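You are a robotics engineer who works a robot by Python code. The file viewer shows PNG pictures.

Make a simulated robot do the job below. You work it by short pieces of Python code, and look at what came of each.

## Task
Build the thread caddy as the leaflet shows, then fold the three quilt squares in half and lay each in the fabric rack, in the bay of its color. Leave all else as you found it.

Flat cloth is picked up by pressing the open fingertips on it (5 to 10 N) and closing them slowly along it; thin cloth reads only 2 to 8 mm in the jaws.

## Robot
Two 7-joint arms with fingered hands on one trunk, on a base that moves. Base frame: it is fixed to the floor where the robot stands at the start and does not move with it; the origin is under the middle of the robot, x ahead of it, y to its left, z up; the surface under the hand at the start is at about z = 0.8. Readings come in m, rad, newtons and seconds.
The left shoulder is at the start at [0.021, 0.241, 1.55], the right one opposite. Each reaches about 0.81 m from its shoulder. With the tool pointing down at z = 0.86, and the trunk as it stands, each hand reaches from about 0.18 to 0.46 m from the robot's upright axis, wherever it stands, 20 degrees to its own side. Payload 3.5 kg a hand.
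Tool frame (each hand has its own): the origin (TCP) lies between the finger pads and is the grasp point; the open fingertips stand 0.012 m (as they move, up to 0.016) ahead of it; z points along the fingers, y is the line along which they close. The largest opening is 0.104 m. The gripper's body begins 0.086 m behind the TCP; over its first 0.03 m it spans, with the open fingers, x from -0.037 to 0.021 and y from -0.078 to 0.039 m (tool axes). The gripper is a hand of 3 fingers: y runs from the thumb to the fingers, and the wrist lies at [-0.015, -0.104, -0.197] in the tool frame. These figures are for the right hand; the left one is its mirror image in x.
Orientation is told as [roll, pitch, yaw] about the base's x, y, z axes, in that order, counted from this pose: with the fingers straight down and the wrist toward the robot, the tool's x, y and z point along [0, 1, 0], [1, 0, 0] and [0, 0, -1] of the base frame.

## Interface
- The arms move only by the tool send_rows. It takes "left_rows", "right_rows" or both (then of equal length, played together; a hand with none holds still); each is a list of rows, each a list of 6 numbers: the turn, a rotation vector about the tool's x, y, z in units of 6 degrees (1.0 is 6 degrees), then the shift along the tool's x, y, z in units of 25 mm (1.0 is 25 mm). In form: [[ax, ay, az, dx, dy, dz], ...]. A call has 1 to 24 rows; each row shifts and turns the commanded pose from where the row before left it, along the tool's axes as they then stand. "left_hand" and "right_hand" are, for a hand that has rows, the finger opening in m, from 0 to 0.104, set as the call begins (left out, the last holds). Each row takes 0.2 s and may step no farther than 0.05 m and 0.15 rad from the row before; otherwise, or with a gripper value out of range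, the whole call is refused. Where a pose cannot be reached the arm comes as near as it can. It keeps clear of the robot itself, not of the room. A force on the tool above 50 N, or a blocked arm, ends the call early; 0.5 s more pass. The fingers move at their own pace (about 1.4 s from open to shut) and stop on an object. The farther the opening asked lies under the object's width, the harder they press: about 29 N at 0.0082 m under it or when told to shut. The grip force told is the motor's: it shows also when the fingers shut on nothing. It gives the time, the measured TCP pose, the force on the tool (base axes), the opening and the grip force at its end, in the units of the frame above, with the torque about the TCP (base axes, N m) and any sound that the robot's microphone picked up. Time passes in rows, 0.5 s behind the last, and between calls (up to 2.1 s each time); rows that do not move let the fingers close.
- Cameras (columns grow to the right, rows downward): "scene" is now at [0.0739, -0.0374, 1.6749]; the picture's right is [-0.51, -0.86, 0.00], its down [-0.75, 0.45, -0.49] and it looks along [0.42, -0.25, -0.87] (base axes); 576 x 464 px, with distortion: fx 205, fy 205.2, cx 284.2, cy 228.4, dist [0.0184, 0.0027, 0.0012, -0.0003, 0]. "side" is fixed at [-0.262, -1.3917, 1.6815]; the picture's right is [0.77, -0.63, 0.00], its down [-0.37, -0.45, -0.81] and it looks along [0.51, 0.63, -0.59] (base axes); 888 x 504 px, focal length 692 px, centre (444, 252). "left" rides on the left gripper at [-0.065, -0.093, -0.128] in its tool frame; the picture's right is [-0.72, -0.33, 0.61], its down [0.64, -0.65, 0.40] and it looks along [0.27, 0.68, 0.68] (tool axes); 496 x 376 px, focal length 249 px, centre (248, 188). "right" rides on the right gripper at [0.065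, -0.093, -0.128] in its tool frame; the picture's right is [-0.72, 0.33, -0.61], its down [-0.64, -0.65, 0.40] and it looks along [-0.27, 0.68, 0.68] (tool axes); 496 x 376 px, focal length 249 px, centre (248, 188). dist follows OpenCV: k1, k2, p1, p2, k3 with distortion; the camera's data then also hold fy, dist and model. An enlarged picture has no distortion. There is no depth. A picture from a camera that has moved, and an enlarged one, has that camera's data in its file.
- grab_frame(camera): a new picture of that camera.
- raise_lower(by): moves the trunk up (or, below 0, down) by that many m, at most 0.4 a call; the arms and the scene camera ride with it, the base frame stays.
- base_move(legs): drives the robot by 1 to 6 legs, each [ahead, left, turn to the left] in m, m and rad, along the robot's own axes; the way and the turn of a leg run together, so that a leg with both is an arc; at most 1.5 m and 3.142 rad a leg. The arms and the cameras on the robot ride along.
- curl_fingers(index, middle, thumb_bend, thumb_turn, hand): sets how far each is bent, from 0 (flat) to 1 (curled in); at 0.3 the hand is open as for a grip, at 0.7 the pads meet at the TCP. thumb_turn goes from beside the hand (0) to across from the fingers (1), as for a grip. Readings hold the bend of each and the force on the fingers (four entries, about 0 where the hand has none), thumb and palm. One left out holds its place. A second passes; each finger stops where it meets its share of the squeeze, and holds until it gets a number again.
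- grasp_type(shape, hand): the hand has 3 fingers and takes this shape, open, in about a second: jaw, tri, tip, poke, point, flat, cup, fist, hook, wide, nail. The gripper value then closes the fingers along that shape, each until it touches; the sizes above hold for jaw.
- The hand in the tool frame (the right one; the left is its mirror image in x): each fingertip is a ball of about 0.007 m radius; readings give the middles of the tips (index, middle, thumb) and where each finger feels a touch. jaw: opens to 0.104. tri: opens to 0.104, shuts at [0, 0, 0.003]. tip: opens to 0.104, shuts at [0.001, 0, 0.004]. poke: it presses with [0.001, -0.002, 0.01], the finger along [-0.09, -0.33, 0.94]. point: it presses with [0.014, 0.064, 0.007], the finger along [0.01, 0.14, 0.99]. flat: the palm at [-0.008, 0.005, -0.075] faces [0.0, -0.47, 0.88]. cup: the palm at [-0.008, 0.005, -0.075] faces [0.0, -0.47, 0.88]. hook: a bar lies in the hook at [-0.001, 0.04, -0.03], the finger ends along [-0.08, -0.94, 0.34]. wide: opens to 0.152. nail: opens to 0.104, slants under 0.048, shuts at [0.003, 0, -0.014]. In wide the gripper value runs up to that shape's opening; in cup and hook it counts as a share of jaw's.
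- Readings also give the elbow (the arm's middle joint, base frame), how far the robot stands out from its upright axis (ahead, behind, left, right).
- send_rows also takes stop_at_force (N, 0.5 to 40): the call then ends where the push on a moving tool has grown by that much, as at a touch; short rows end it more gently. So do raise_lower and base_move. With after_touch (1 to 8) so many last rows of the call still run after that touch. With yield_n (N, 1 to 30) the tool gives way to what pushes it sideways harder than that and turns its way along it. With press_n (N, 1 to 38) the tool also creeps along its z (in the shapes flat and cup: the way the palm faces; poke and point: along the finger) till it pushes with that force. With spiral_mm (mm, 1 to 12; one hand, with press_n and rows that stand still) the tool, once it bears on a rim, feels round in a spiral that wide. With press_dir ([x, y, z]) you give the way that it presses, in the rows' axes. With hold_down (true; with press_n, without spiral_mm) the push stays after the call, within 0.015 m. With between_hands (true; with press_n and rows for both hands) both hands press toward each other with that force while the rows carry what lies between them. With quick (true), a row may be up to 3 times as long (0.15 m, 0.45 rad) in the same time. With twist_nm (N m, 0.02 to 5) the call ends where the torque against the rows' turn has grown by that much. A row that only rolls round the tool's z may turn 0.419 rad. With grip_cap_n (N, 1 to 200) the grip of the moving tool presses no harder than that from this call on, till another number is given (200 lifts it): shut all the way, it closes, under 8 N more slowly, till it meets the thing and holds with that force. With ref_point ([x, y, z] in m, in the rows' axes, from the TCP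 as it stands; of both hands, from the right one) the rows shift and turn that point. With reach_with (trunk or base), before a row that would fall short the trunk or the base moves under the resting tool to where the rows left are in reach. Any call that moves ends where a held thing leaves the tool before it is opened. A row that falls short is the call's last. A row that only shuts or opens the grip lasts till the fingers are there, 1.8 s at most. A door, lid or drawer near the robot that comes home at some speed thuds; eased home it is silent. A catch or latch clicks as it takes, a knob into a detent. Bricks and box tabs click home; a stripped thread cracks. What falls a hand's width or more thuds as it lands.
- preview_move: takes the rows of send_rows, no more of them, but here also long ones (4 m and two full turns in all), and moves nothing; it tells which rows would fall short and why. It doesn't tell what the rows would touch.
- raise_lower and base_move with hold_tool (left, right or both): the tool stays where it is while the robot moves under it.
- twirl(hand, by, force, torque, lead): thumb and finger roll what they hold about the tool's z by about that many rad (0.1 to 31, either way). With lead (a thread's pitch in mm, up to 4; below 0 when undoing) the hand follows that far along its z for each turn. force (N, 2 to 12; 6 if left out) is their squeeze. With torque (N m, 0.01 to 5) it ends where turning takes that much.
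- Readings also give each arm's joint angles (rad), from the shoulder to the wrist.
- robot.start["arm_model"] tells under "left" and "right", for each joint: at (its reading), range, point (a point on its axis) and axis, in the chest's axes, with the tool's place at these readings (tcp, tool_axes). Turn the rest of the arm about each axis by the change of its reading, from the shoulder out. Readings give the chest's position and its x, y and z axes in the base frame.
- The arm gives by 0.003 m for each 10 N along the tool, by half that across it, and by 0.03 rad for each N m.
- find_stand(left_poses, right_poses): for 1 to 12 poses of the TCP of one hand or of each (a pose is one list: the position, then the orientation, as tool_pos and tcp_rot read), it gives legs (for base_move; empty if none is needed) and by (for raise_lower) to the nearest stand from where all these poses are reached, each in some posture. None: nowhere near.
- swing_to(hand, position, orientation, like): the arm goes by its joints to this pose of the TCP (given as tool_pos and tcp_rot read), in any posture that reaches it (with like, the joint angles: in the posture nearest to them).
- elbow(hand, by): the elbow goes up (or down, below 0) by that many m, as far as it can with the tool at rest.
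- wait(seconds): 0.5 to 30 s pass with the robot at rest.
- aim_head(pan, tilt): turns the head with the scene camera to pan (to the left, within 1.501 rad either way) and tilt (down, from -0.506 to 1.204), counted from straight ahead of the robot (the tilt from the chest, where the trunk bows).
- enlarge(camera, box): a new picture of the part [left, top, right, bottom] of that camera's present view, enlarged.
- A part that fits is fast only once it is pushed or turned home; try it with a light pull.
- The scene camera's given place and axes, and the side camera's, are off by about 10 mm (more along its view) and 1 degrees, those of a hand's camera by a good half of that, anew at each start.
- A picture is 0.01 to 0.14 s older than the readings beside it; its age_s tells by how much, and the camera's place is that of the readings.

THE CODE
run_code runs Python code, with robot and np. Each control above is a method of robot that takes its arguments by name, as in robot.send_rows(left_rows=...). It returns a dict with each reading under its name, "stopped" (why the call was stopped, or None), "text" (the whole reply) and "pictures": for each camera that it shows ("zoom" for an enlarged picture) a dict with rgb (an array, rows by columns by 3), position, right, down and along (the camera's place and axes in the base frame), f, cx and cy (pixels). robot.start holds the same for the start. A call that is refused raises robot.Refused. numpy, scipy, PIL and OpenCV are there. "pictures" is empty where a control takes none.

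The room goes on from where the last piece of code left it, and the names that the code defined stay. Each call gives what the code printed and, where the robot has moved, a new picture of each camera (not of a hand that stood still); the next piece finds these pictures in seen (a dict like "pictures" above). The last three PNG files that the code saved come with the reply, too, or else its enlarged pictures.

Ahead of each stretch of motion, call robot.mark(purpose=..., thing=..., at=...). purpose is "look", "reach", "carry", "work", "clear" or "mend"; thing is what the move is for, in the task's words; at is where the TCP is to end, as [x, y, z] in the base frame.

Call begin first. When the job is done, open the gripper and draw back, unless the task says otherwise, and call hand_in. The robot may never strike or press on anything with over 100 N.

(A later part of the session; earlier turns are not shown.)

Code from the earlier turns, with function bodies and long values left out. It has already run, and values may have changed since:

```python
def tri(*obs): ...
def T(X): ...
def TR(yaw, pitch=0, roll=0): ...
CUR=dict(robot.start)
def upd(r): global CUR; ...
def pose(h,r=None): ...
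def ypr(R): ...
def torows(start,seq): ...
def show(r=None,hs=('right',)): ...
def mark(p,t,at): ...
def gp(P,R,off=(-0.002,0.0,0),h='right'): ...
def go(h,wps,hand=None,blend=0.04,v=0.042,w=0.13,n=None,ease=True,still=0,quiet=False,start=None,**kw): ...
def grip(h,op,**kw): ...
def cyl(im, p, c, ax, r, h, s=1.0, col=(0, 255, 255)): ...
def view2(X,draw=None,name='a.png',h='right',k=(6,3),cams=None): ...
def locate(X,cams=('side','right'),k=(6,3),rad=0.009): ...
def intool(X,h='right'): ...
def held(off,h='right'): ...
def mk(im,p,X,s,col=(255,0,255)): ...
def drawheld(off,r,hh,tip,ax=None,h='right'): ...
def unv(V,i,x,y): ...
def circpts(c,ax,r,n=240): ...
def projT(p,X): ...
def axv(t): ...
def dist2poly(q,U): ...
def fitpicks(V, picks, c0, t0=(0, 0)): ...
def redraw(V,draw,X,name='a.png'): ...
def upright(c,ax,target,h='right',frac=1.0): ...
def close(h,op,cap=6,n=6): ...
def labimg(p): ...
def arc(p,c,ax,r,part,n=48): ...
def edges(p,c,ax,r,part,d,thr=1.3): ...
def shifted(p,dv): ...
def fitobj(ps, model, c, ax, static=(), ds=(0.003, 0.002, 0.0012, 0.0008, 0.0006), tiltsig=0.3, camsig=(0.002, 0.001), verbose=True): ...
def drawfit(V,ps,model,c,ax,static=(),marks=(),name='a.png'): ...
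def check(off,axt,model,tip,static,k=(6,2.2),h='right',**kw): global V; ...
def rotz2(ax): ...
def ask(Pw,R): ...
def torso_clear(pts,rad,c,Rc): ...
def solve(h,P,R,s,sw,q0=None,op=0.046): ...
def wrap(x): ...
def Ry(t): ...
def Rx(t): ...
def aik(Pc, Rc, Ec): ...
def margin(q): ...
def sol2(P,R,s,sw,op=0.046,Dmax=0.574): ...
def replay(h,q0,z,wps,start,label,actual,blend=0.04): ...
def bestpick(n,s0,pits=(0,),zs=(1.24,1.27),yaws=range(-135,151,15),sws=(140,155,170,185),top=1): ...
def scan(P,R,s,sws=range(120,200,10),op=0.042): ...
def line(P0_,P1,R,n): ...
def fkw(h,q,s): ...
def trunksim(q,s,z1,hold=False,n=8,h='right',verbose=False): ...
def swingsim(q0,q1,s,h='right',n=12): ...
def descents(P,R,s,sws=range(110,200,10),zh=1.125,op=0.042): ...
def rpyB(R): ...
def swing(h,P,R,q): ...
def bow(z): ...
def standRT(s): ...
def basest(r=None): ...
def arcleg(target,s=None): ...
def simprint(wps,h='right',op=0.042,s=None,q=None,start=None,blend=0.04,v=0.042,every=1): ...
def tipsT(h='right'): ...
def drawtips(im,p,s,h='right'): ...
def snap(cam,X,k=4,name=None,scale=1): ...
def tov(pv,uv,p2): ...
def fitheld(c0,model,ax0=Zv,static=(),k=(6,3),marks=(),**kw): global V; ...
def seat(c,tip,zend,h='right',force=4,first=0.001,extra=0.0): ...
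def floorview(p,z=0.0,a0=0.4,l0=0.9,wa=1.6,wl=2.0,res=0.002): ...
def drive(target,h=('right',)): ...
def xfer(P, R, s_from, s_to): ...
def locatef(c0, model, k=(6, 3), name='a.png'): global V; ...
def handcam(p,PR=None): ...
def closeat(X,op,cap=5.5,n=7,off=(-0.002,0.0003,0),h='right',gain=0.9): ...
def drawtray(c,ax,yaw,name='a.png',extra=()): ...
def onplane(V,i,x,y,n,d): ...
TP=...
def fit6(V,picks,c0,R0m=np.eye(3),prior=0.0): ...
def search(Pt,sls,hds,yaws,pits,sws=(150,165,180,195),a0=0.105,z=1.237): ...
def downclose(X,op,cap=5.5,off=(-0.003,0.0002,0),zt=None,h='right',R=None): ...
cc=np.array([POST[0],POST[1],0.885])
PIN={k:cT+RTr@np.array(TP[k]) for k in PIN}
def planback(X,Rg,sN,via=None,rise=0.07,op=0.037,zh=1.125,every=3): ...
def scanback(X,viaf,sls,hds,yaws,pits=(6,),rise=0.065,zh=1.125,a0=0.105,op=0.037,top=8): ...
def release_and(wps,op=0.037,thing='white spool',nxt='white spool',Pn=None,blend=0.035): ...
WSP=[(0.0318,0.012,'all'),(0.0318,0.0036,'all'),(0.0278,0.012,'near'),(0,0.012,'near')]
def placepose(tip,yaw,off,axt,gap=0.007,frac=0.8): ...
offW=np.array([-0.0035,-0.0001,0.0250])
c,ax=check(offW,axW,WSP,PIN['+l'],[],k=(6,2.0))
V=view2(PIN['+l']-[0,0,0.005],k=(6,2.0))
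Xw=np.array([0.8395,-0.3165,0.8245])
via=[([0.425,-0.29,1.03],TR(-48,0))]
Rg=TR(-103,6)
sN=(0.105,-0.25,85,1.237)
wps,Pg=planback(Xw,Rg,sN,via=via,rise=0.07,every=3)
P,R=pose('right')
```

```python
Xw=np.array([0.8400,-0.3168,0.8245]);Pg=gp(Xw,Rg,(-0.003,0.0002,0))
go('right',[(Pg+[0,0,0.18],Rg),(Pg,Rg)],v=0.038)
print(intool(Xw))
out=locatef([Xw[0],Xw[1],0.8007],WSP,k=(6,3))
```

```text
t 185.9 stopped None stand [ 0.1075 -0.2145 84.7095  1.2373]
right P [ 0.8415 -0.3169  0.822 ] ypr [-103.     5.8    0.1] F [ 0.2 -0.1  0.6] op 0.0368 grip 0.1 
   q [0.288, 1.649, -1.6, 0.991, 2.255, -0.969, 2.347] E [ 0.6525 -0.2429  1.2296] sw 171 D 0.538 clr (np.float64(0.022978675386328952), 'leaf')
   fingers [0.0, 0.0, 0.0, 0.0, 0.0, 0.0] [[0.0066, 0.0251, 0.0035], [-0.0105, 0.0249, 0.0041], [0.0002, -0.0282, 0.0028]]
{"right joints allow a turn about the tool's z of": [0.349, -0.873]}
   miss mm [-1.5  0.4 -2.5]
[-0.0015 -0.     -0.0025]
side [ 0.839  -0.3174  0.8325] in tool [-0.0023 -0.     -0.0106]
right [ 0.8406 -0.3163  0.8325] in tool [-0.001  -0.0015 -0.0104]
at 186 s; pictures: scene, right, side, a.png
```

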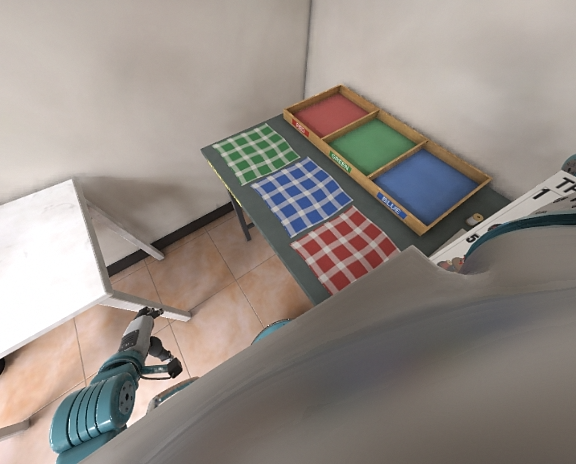

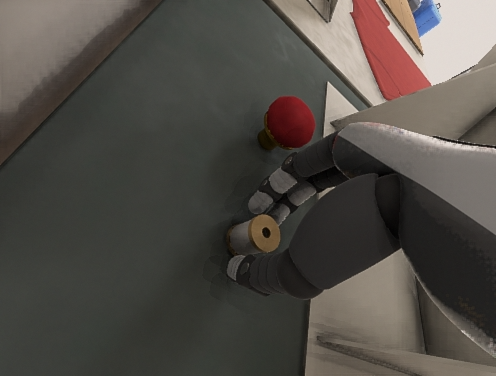

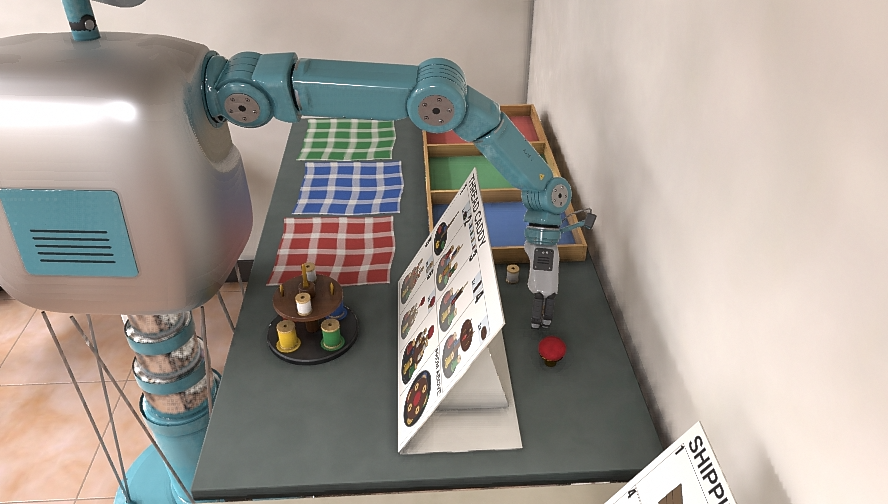

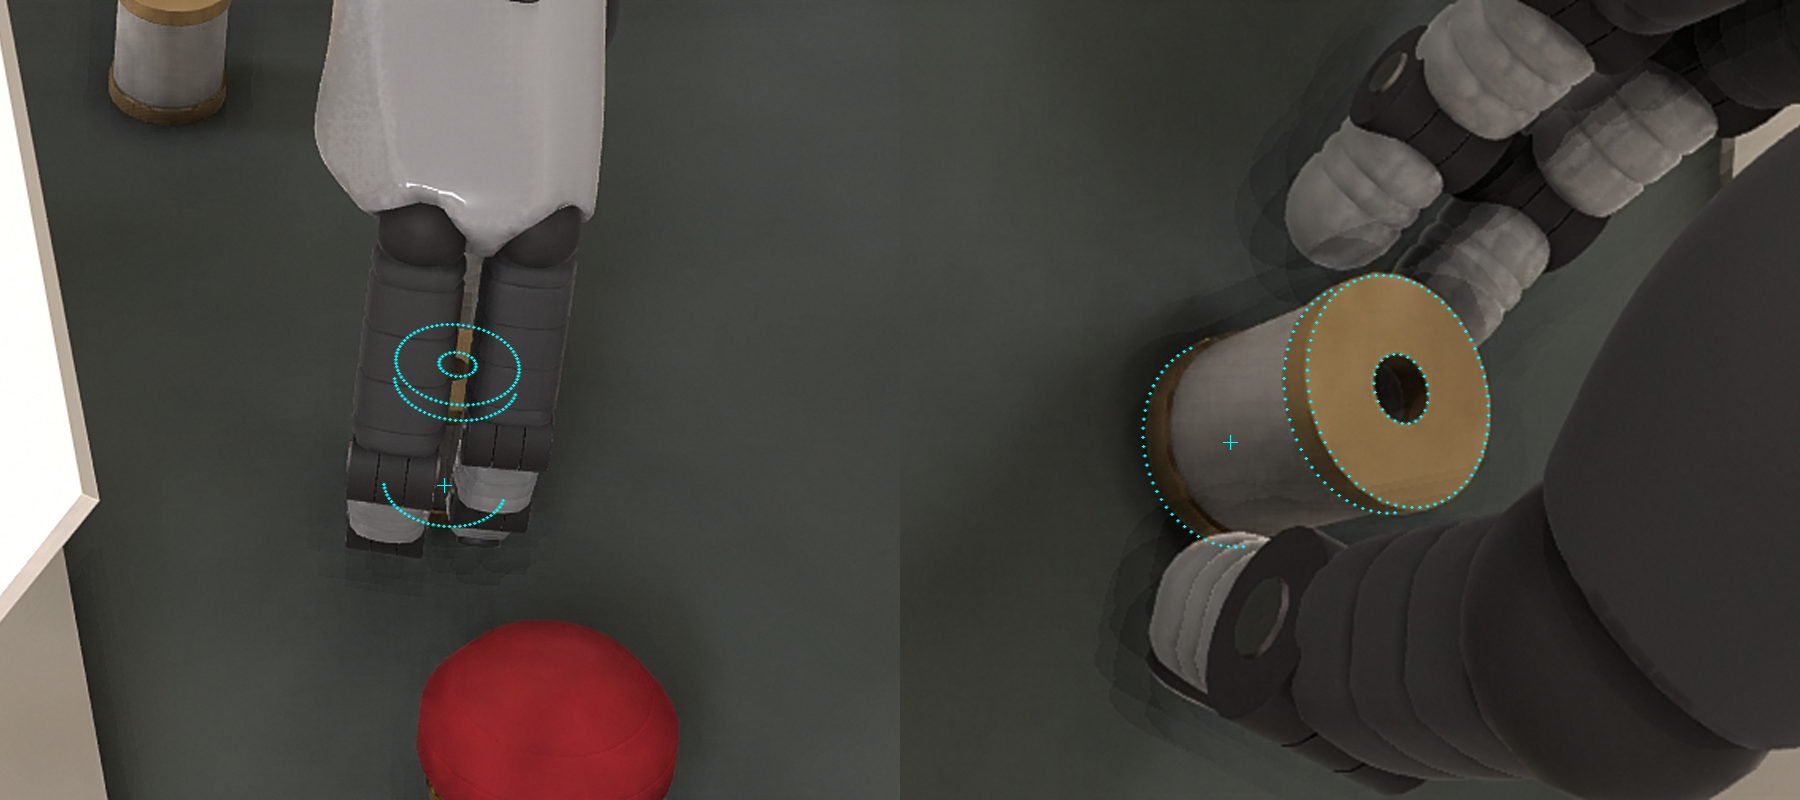

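```python
P,R=pose('right')
rows=torows((P,R),[(P+[0.0012,0,0.0012],R)])+[[0.]*6]*6
r=upd(robot.send_rows(right_rows=rows,right_hand=0.0145,grip_cap_n=5.5));show(r)
```

```text
t 188.1 stopped None stand [ 0.1075 -0.2145 84.7095  1.2373]
right P [ 0.8432 -0.3167  0.8248] ypr [-103.     5.8    0.1] F [ 0.1 -0.2  0.5] op 0.0203 grip 3.7 
   q [0.288, 1.653, -1.597, 0.99, 2.253, -0.976, 2.344] E [ 0.6514 -0.2449  1.2355] sw 171 D 0.539 clr (np.float64(0.026156894227831955), 'leaf')
   fingers [0.8, 1.6, 0.1, 0.0, 2.4, 0.0] [[0.006, 0.0162, 0.0032], [-0.0104, 0.0172, 0.0042], [0.0003, -0.0155, 0.0025]]
{'left_mean force': [0.03, 0.0, 0.35], 'right_mean force': [-0.1, 0.17, 0.06], 'right_touch': [[0.0042, 0.0108, 0.0037], [-0.0087, 0.012, 0.0047], [-0.0015, -0.0104, 0.002]], "right joints allow a turn about the tool's z of": [0.349, -0.873]}
at 188 s; pictures: scene, right, side
```

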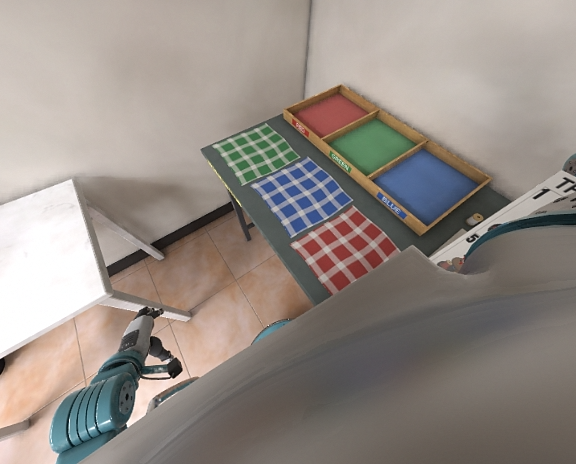

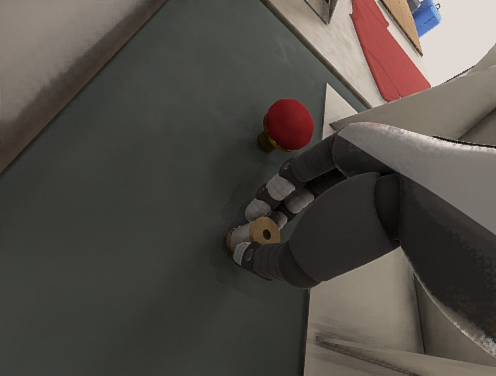

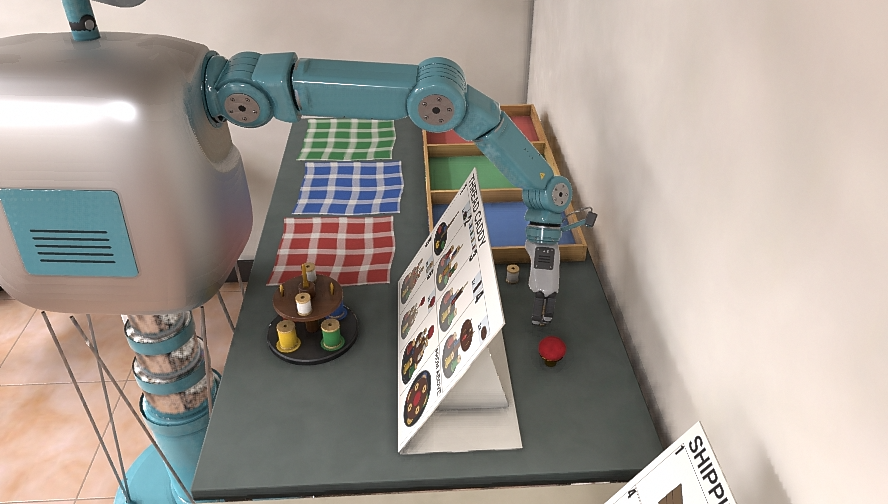

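```python
P,R=pose('right')
mark('carry','white spool',PIN['+a'])
go('right',[(P+[0,0,0.06],R),([0.838,-0.317,1.13],R)],v=0.04,quiet=True)
print(pose('right')[0],CUR['right_finger forces'])
assert CUR['right_finger forces'][4]>1.5 and pose('right')[0][2]>1.12
drive((-0.29,-0.28,84))
offW=np.array([-0.0035,0,0.025]);axW=np.array([0,-0.03,-1.]);axW/=np.linalg.norm(axW)
c,ax,offW2,axW2=fitheld(held(offW),WSP,ax0=pose('right')[1]@axW)
print(offW2,axW2)
```

```text
[ 0.8371 -0.3182  1.128 ] [1.1, 1.8, 0.0, 0.0, 2.6, 0.0]
t 193.1 stopped None stand [-0.2793 -0.2466 83.9464  1.2376]
right P [ 0.448  -0.3583  1.1289] ypr [-103.7    5.8    0.1] F [ 0.4 -0.1 -0.4] op 0.0165 grip 4.0 
   q [0.291, 2.358, -1.403, 1.267, 2.3, -1.396, 2.126] E [ 0.186  -0.3064  1.4261] sw 163 D 0.502 clr (np.float64(0.16145609528302152), 'post')
   fingers [1.8, 2.1, 0.1, 0.0, 3.3, 0.1] [[0.0061, 0.0154, 0.0042], [-0.0118, 0.0161, 0.0041], [0.0018, -0.0176, 0.0037]]
{'right_touch': [[0.0036, 0.01, 0.0045], [-0.009, 0.0115, 0.0053], [-0.0021, -0.0109, 0.0022]]}
   base [-0.2831 -0.2826 83.9464  1.2376]
inliers [(37, 51), (0, 0), (95, 96), (0, 0)] dv [ 0.0001  0.      0.      0.     -0.     -0.     -0.0007 -0.     -0.0006 -0.0003  0.0004  0.0019]
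foot [ 0.4438 -0.3568  1.103 ] tilt [ 1.4 -1.8] in tool [-0.0044  0.0021  0.0258]
[-0.0044  0.0021  0.0258] [ 0.0316 -0.0752 -0.9967]
at 193 s; pictures: scene, right, left, side, a.png
```

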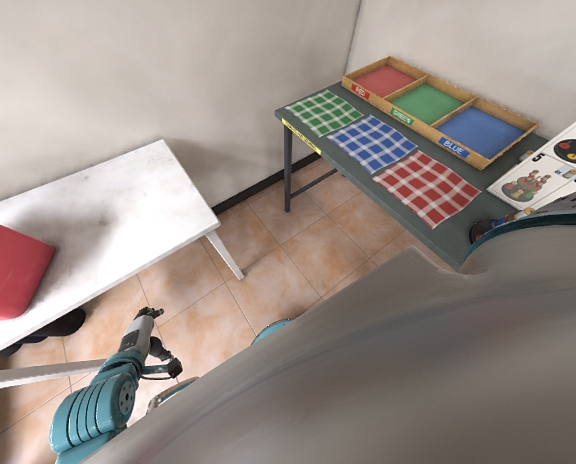

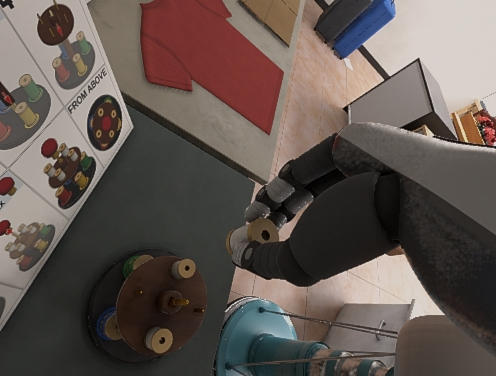

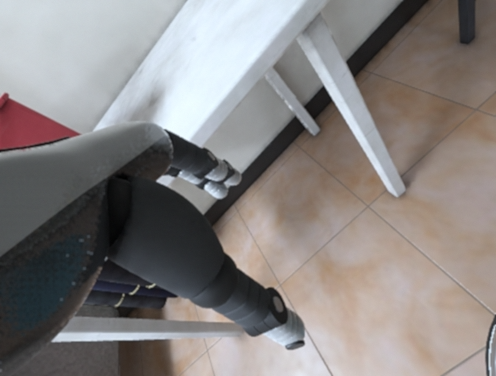

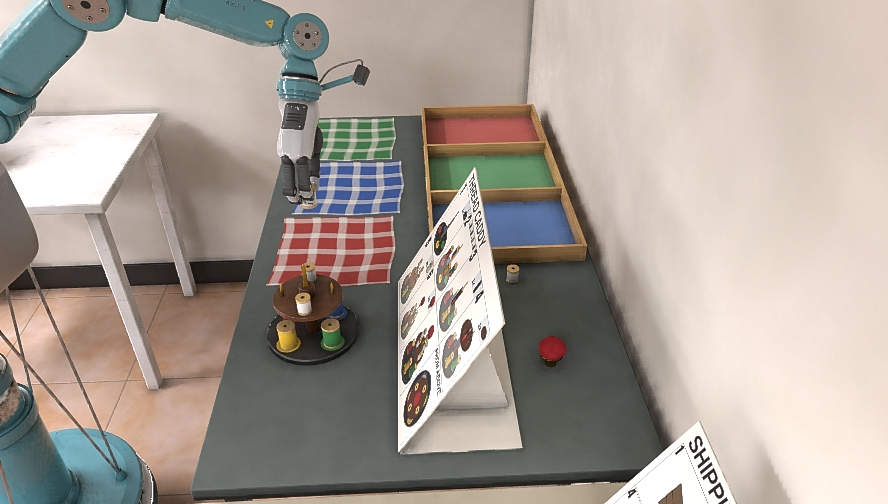

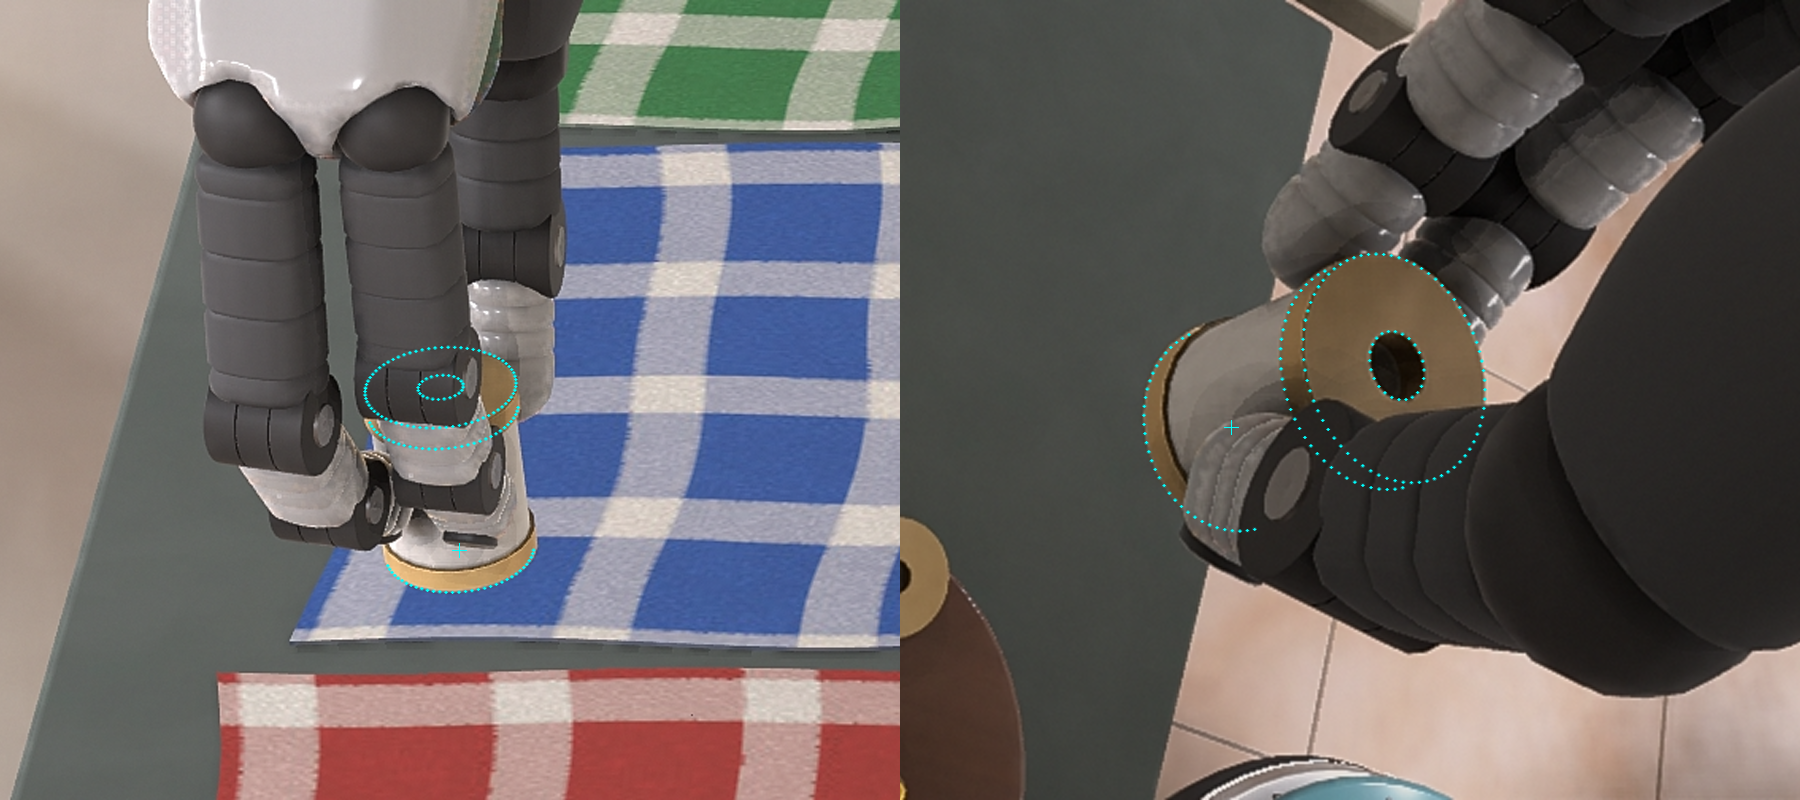

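```python
offW,axW=offW2,axW2
PIN={k:np.array([0.4128,-0.3222,0.885])+np.array(TP[k]) for k in PIN}
Pp,Rp=placepose(PIN['+a'],-92,offW,axW);print(Pp,ypr(Rp))
wps=[(Pp+[0,0,0.06],Rp),(Pp,Rp)]
seq,rows,q=simprint(wps+[(Pp-[0,0,0.033],Rp)],op=0.02,v=0.036,blend=0.025)
go('right',wps,v=0.036,blend=0.025)
c,ax=check(offW,axW,WSP,PIN['+a'],[],k=(6,2.0))
```

```text
[ 0.4606 -0.3218  0.9515] [-91.9562   3.4501   1.4529]
[ 0.45  -0.353  1.113] [-102.    5.    0.] [ 0.28  2.34 -1.39  1.3   2.28 -1.36  2.15] e0.000 sw162 0.145 post torso 0.29
[ 0.453 -0.344  1.084] [-99.   5.   1.] [ 0.26  2.3  -1.38  1.34  2.25 -1.28  2.18] e0.000 sw162 0.116 post torso 0.29
[ 0.456 -0.334  1.052] [-96.   4.   1.] [ 0.22  2.24 -1.36  1.37  2.2  -1.2   2.22] e0.000 sw163 0.085 post torso 0.30
[ 0.46  -0.325  1.02 ] [-93.   4.   1.] [ 0.19  2.18 -1.33  1.39  2.15 -1.13  2.27] e0.000 sw163 0.055 post torso 0.30
[ 0.461 -0.322  0.986] [-92.   3.   1.] [ 0.16  2.11 -1.33  1.38  2.12 -1.08  2.31] e0.000 sw164 0.031 post torso 0.31
[ 0.461 -0.322  0.952] [-92.   3.   1.] [ 0.14  2.03 -1.32  1.35  2.09 -1.04  2.35] e0.000 sw165 0.025 post torso 0.31
[ 0.461 -0.322  0.929] [-92.   3.   1.] [ 0.12  1.97 -1.32  1.32  2.07 -1.01  2.37] e0.000 sw165 0.023 tray torso 0.32
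[ 0.461 -0.322  0.918] [-92.   3.   1.] [ 0.12  1.94 -1.32  1.31  2.06 -1.    2.38] e0.000 sw165 0.013 tray torso 0.32
t 195.4 stopped None stand [-0.2816 -0.2449 83.9421  1.2372]
right P [ 0.4613 -0.3226  0.9504] ypr [-91.9   3.6   1.5] F [ 0.   0.  -0.2] op 0.0165 grip 4.2 
   q [0.176, 2.019, -1.344, 1.337, 2.073, -1.045, 2.349] E [ 0.2414 -0.2814  1.3435] sw 164 D 0.492 clr (np.float64(0.025176170366776253), 'post')
   fingers [1.7, 2.2, 0.0, 0.1, 3.3, 0.1] [[0.005, 0.0154, 0.0043], [-0.0118, 0.0161, 0.0041], [-0.0001, -0.017, 0.003]]
{'right_touch': [[0.0036, 0.0099, 0.0036], [-0.0085, 0.0113, 0.0056], [-0.002, -0.0103, 0.0023]], "right joints allow a turn about the tool's z of": [0.873, -3.491]}
   miss mm [ 0.7 -0.8 -1.1]
inliers [(21, 31), (0, 0), (58, 78), (0, 0)] dv [ 0.      0.     -0.      0.     -0.     -0.     -0.0005 -0.0002 -0.0003 -0.0001  0.0001  0.0002]
foot - tip mm [0.2 1.1 7.2] tilt deg [ 2.2 -1.4]  (by readings [ 0.7 -0.8  5.9] )
at 195 s; pictures: scene, right, side, a.png
```

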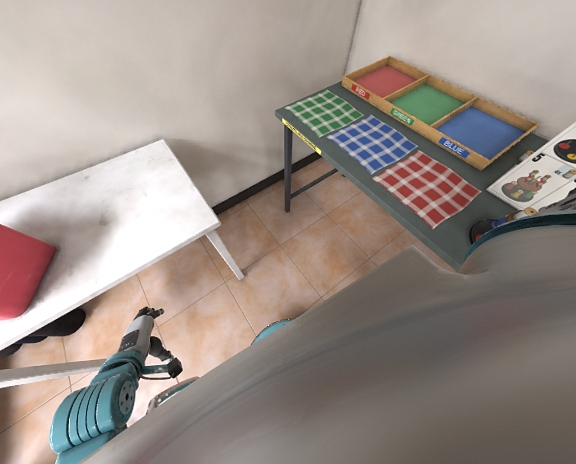

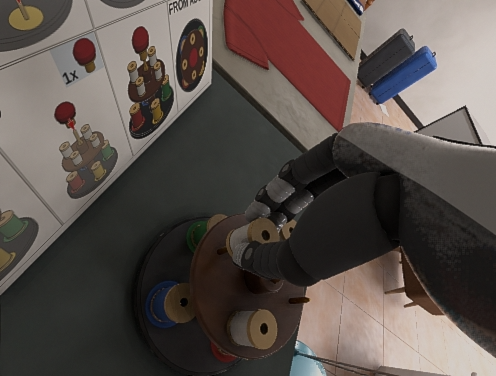

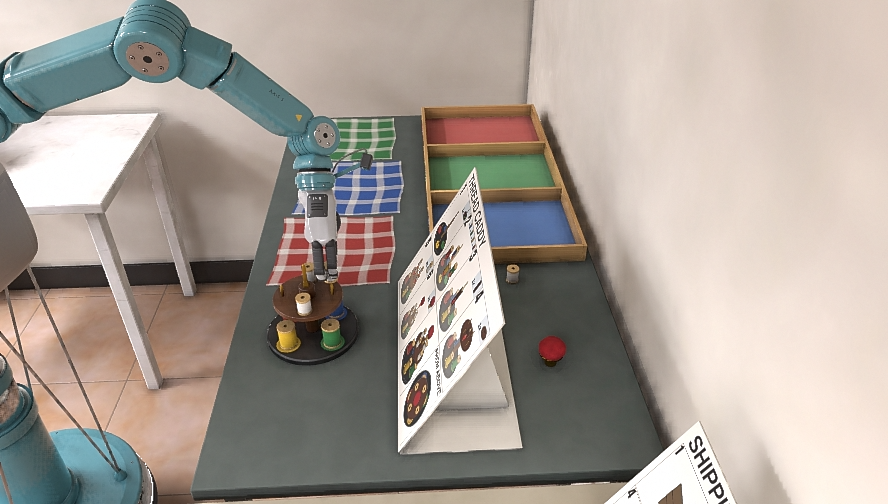

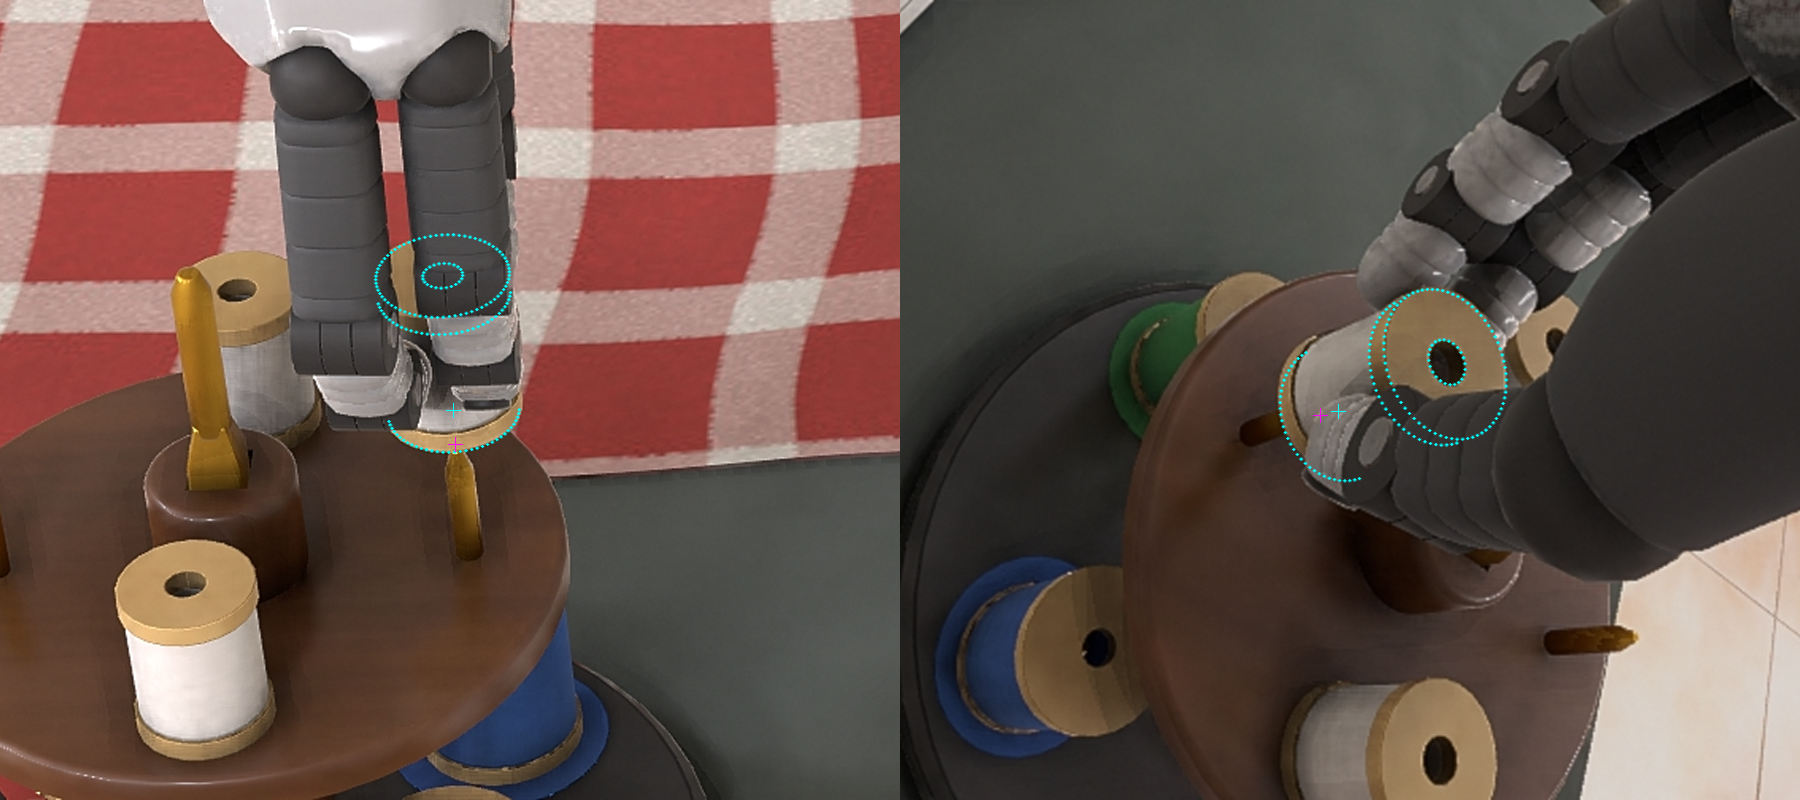

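```python
TP.update({'s+l':(0,0.044,0.0398),'s-l':(0,-0.044,0.0398),'s+a':(0.044,0,0.0398)})
ps=[(0,'b+a',(470,551)),(0,'s-l',(185,584)),(0,'s+l',(237,290))]
ph=[(1,'-a',(1636,637)),(1,'b-a',(1555,643)),(1,'b+a',(1252,433)),(1,'s+l',(1440,760))]
cT,RTr=fit6(V,ps+ph,cc);tip=cT+RTr@np.array(TP['+a']);print(tip,PIN['+a'],c,held(offW))
print(T(tri((V[0][0],*unv(V,0,470,551)),(V[1][0],*unv(V,1,1252,433)))[0]))
```

```text
res [ 0.4  0.8  0.3  0.3  0.1 -0.3  0.6  0.2 -0.5 -0.2  0.3 -0.5  0.5  1.1  0.  -0.  -0. ]
  foot [ 0.4137 -0.3243  0.885 ] tilt [-0.6  0.3] yaw 0.1 in tool [-0.0492  0.0074  0.0638] hub@grip [-0.0489  0.0061  0.0439]
[ 0.4573 -0.3241  0.919 ] [ 0.4568 -0.3222  0.9185] [ 0.457  -0.3211  0.9257] [ 0.4575 -0.323   0.9244]
[ 0.4574 -0.3235  0.8938]
at 195 s; pictures: none, as the robot has not moved
```

```python
seat(c,np.array([0.4572,-0.3229,0.9185]),0.8925,force=3)
V=view2(PIN['+a']-[0,0,0.005],k=(6,2.0))
print(held(offW))
```

```text
t 197.3 stopped None stand [-0.2816 -0.2449 83.9421  1.2372]
right P [ 0.4621 -0.3231  0.9163] ypr [-91.9   3.6   1.5] F [0.4 0.2 0.3] op 0.0165 grip 3.8 
   q [0.164, 1.937, -1.347, 1.297, 2.049, -1.007, 2.379] E [ 0.2486 -0.2823  1.3177] sw 163 D 0.5 clr (np.float64(0.01107646345742409), 'tray')
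   fingers [1.7, 2.2, 0.1, 0.0, 3.3, 0.0] [[0.005, 0.0154, 0.0043], [-0.0118, 0.0161, 0.0041], [-0.0001, -0.017, 0.003]]
{'right_touch': [[0.0024, 0.0102, 0.0045], [-0.0093, 0.0109, 0.0046], [-0.0023, -0.011, 0.0025]], "right joints allow a turn about the tool's z of": [0.873, -3.491]}
   short by mm -0.9
[ 0.4584 -0.3234  0.8903]
at 197 s; pictures: scene, right, side, a.png
```

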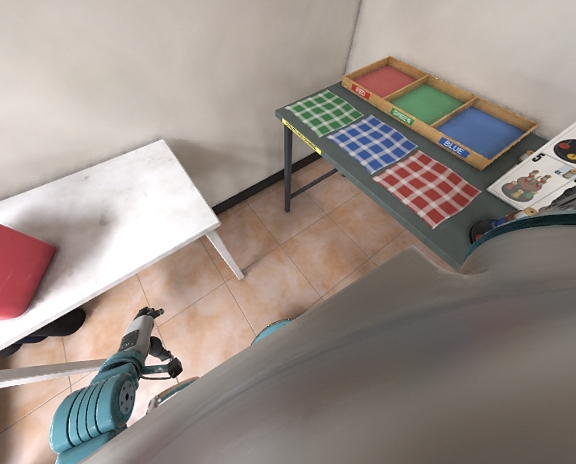

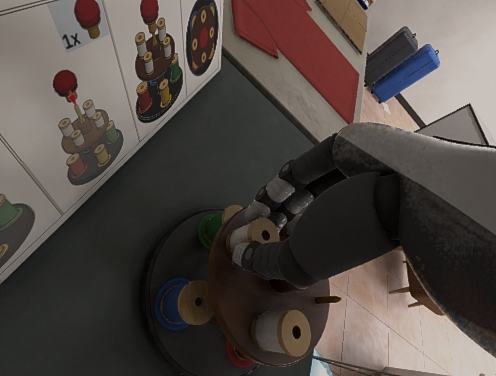

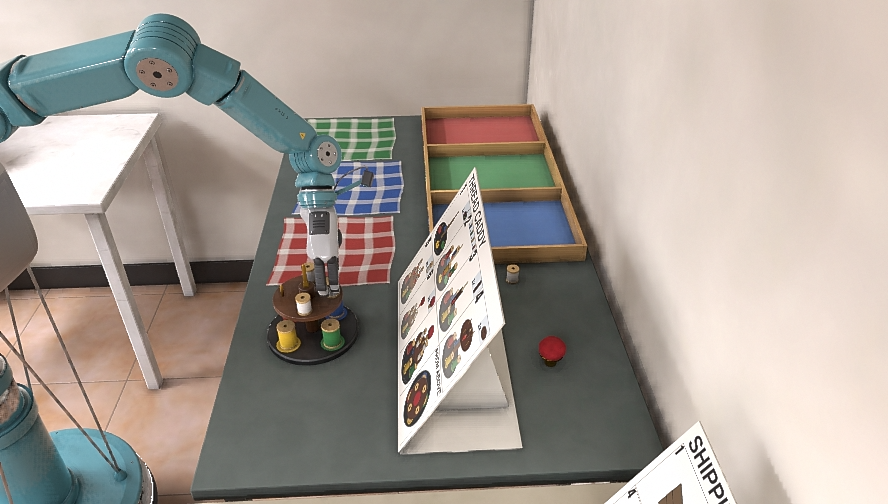

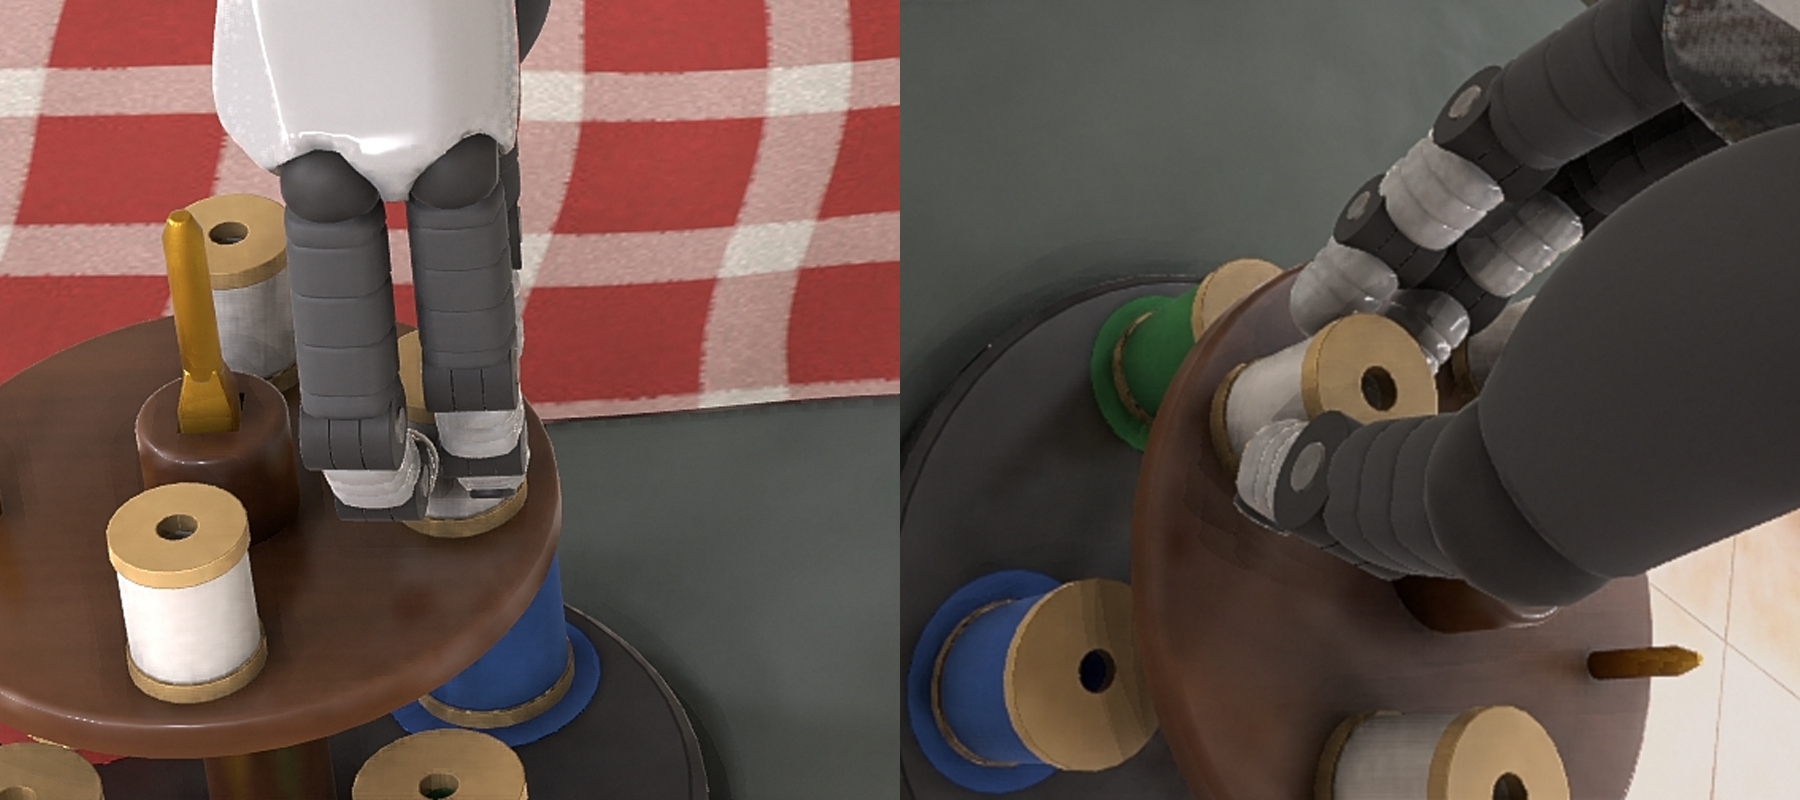

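```python
Xw=np.array([0.8022,-0.1887,0.8245])
scanback(Xw,lambda Pf,Rf:[],(-0.28,-0.24,-0.20,-0.16),(79,84,89),(-85,-95,-105),pits=(3,),top=12)
```

```text
(0.054, 'leaf', -0.16, 89, -85, 3, 174, 0.483, 0.01, [0.21, 1.79, -1.58, 1.39, 1.94, -0.75, 2.52])
(0.053, 'strut', -0.16, 89, -95, 3, 173, 0.498, 0.06, [0.23, 1.76, -1.59, 1.29, 2.09, -0.84, 2.52])
(0.052, 'strut', -0.16, 89, -105, 3, 173, 0.513, 0.11, [0.26, 1.72, -1.61, 1.19, 2.24, -0.94, 2.53])
(0.051, 'leaf', -0.2, 89, -105, 3, 165, 0.515, 0.13, [0.14, 1.7, -1.37, 1.17, 2.16, -1.03, 2.61])
(0.051, 'leaf', -0.16, 84, -105, 3, 161, 0.511, 0.13, [0.07, 1.7, -1.24, 1.21, 2.06, -1.04, 2.63])
(0.05, 'leaf', -0.2, 89, -95, 3, 166, 0.501, 0.09, [0.12, 1.74, -1.37, 1.27, 2.03, -0.94, 2.59])
(0.049, 'leaf', -0.16, 84, -95, 3, 163, 0.496, 0.08, [0.06, 1.74, -1.25, 1.31, 1.94, -0.95, 2.61])
(0.047, 'leaf', -0.2, 89, -85, 3, 167, 0.486, 0.04, [0.11, 1.77, -1.37, 1.37, 1.9, -0.85, 2.58])
(0.047, 'leaf', -0.16, 84, -85, 3, 164, 0.481, 0.04, [0.05, 1.77, -1.26, 1.4, 1.81, -0.86, 2.6])
(0.039, 'leaf', -0.24, 89, -95, 3, 158, 0.506, 0.13, [0.01, 1.7, -1.13, 1.23, 1.96, -1.06, 2.65])
(0.039, 'leaf', -0.24, 89, -105, 3, 156, 0.521, 0.17, [0.03, 1.66, -1.12, 1.13, 2.06, -1.15, 2.68])
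(0.039, 'leaf', -0.2, 84, -95, 3, 155, 0.5, 0.12, [-0.06, 1.7, -1.0, 1.28, 1.87, -1.07, 2.67])
at 197 s; pictures: none, as the robot has not moved
```

```python
Rg=TR(-97,3);sN=(0.10,-0.225,86,1.237)
wps,Pg=planback(Xw,Rg,sN,rise=0.08,every=2)
release_and(wps,Pn=Pg)
P,R=pose('right');assert P[2]>1.115
drive((0.10,-0.225,86))
seq,rows,q2=simprint([(Pg+[0,0,0.18],Rg),(Pg,Rg)],op=0.037,every=2)
out=locatef([Xw[0],Xw[1],0.8007],WSP,k=(6,5))
```

```text
[ 0.462 -0.323  0.934] [-92.   4.   1.] [ 0.17  1.97 -1.34  1.31  2.06 -1.03  2.36] e0.000 sw163 0.028 tray torso 0.32
[ 0.459 -0.32   1.001] [-92.   4.   1.] [ 0.2   2.13 -1.33  1.37  2.11 -1.12  2.3 ] e0.000 sw162 0.041 post torso 0.31
[ 0.435 -0.295  1.063] [-96.   3.   1.] [ 0.19  2.29 -1.23  1.46  2.17 -1.27  2.33] e0.000 sw160 0.090 post torso 0.30
[ 0.414 -0.274  1.116] [-99.   3.   0.] [ 0.18  2.4  -1.14  1.48  2.24 -1.41  2.35] e0.000 sw159 0.144 post torso 0.29
[ 0.411 -0.27   1.125] [-99.   3.  -0.] [ 0.17  2.42 -1.13  1.48  2.25 -1.44  2.35] e0.000 sw159 0.153 post torso 0.29
8 rows; descent:
[ 0.797 -0.189  1.105] [-97.   3.   0.] [ 0.17  2.38 -1.14  1.5   2.24 -1.4   2.37] e0.000 sw159 0.059 leaf torso 0.29
[ 0.803 -0.189  1.028] [-97.   3.   0.] [ 0.11  2.22 -1.15  1.49  2.19 -1.26  2.47] e0.000 sw160 0.046 leaf torso 0.30
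[ 0.805 -0.189  0.946] [-97.   3.   0.] [ 0.04  2.04 -1.13  1.44  2.12 -1.15  2.56] e0.000 sw160 0.046 leaf torso 0.31
[ 0.805 -0.189  0.865] [-97.   3.   0.] [-0.04  1.81 -1.04  1.3   2.   -1.11  2.64] e0.000 sw157 0.059 leaf torso 0.32
[ 0.805 -0.189  0.825] [-97.   3.   0.] [-0.06  1.67 -0.97  1.2   1.91 -1.12  2.66] e0.000 sw152 0.035 leaf torso 0.33
released 0.0349 [0.1, 0.0, 0.0, 0.0, 0.0, 0.0]
t 200.6 stopped None stand [-0.2818 -0.2449 83.9421  1.2372]
right P [ 0.4075 -0.2705  1.1263] ypr [-99.2   3.1   0.1] F [ 0.1 -0.9  0. ] op 0.035 grip 0.1 
   q [0.169, 2.431, -1.136, 1.499, 2.264, -1.422, 2.347] E [ 0.1726 -0.2743  1.4473] sw 161 D 0.464 clr (np.float64(0.15456285828393676), 'post')
   fingers [0.0, 0.0, 0.0, 0.0, 0.0, 0.1] [[0.0063, 0.025, 0.0046], [-0.0113, 0.0262, 0.0042], [0.0, -0.0276, 0.0041]]
{"right joints allow a turn about the tool's z of": [1.047, -4.887]}
   miss mm [-3.  -0.5  1.3]
t 203.4 stopped None stand [ 0.1025 -0.1878 86.0536  1.2378]
right P [ 0.7939 -0.1877  1.1272] ypr [-97.    2.9   0.1] F [-0.3  0.  -0.3] op 0.035 grip 0.0 
   q [0.162, 2.428, -1.134, 1.494, 2.264, -1.428, 2.346] E [ 0.5585 -0.1991  1.4483] sw 161 D 0.466 clr (np.float64(0.07108700262511905), 'leaf')
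   fingers [0.0, 0.1, 0.1, 0.0, 0.0, 0.0] [[0.0063, 0.025, 0.0046], [-0.0113, 0.0262, 0.0042], [0.0, -0.0276, 0.0041]]
   base [ 0.1    -0.224  86.0536  1.2378]
[ 0.796 -0.188  1.107] [-97.   3.   0.] [ 0.15  2.39 -1.14  1.5   2.25 -1.39  2.37] e0.000 sw160 0.059 leaf torso 0.29
[ 0.803 -0.189  1.029] [-97.   3.   0.] [ 0.1   2.23 -1.16  1.49  2.2  -1.25  2.46] e0.000 sw161 0.045 leaf torso 0.30
[ 0.805 -0.189  0.947] [-97.   3.   0.] [ 0.02  2.04 -1.13  1.44  2.13 -1.14  2.55] e0.000 sw161 0.046 leaf torso 0.31
[ 0.805 -0.189  0.865] [-97.   3.   0.] [-0.06  1.81 -1.03  1.3   2.01 -1.1   2.63] e0.000 sw158 0.060 leaf torso 0.32
[ 0.805 -0.189  0.824] [-97.   3.   0.] [-0.08  1.67 -0.96  1.2   1.91 -1.12  2.66] e0.000 sw153 0.036 leaf torso 0.33
side [ 0.8022 -0.1889  0.8325] in tool [0.008  0.015  0.2943]
right [ 0.8044 -0.1879  0.8325] in tool [0.0101 0.0136 0.2944]
at 203 s; pictures: scene, right, left, side, a.png
```

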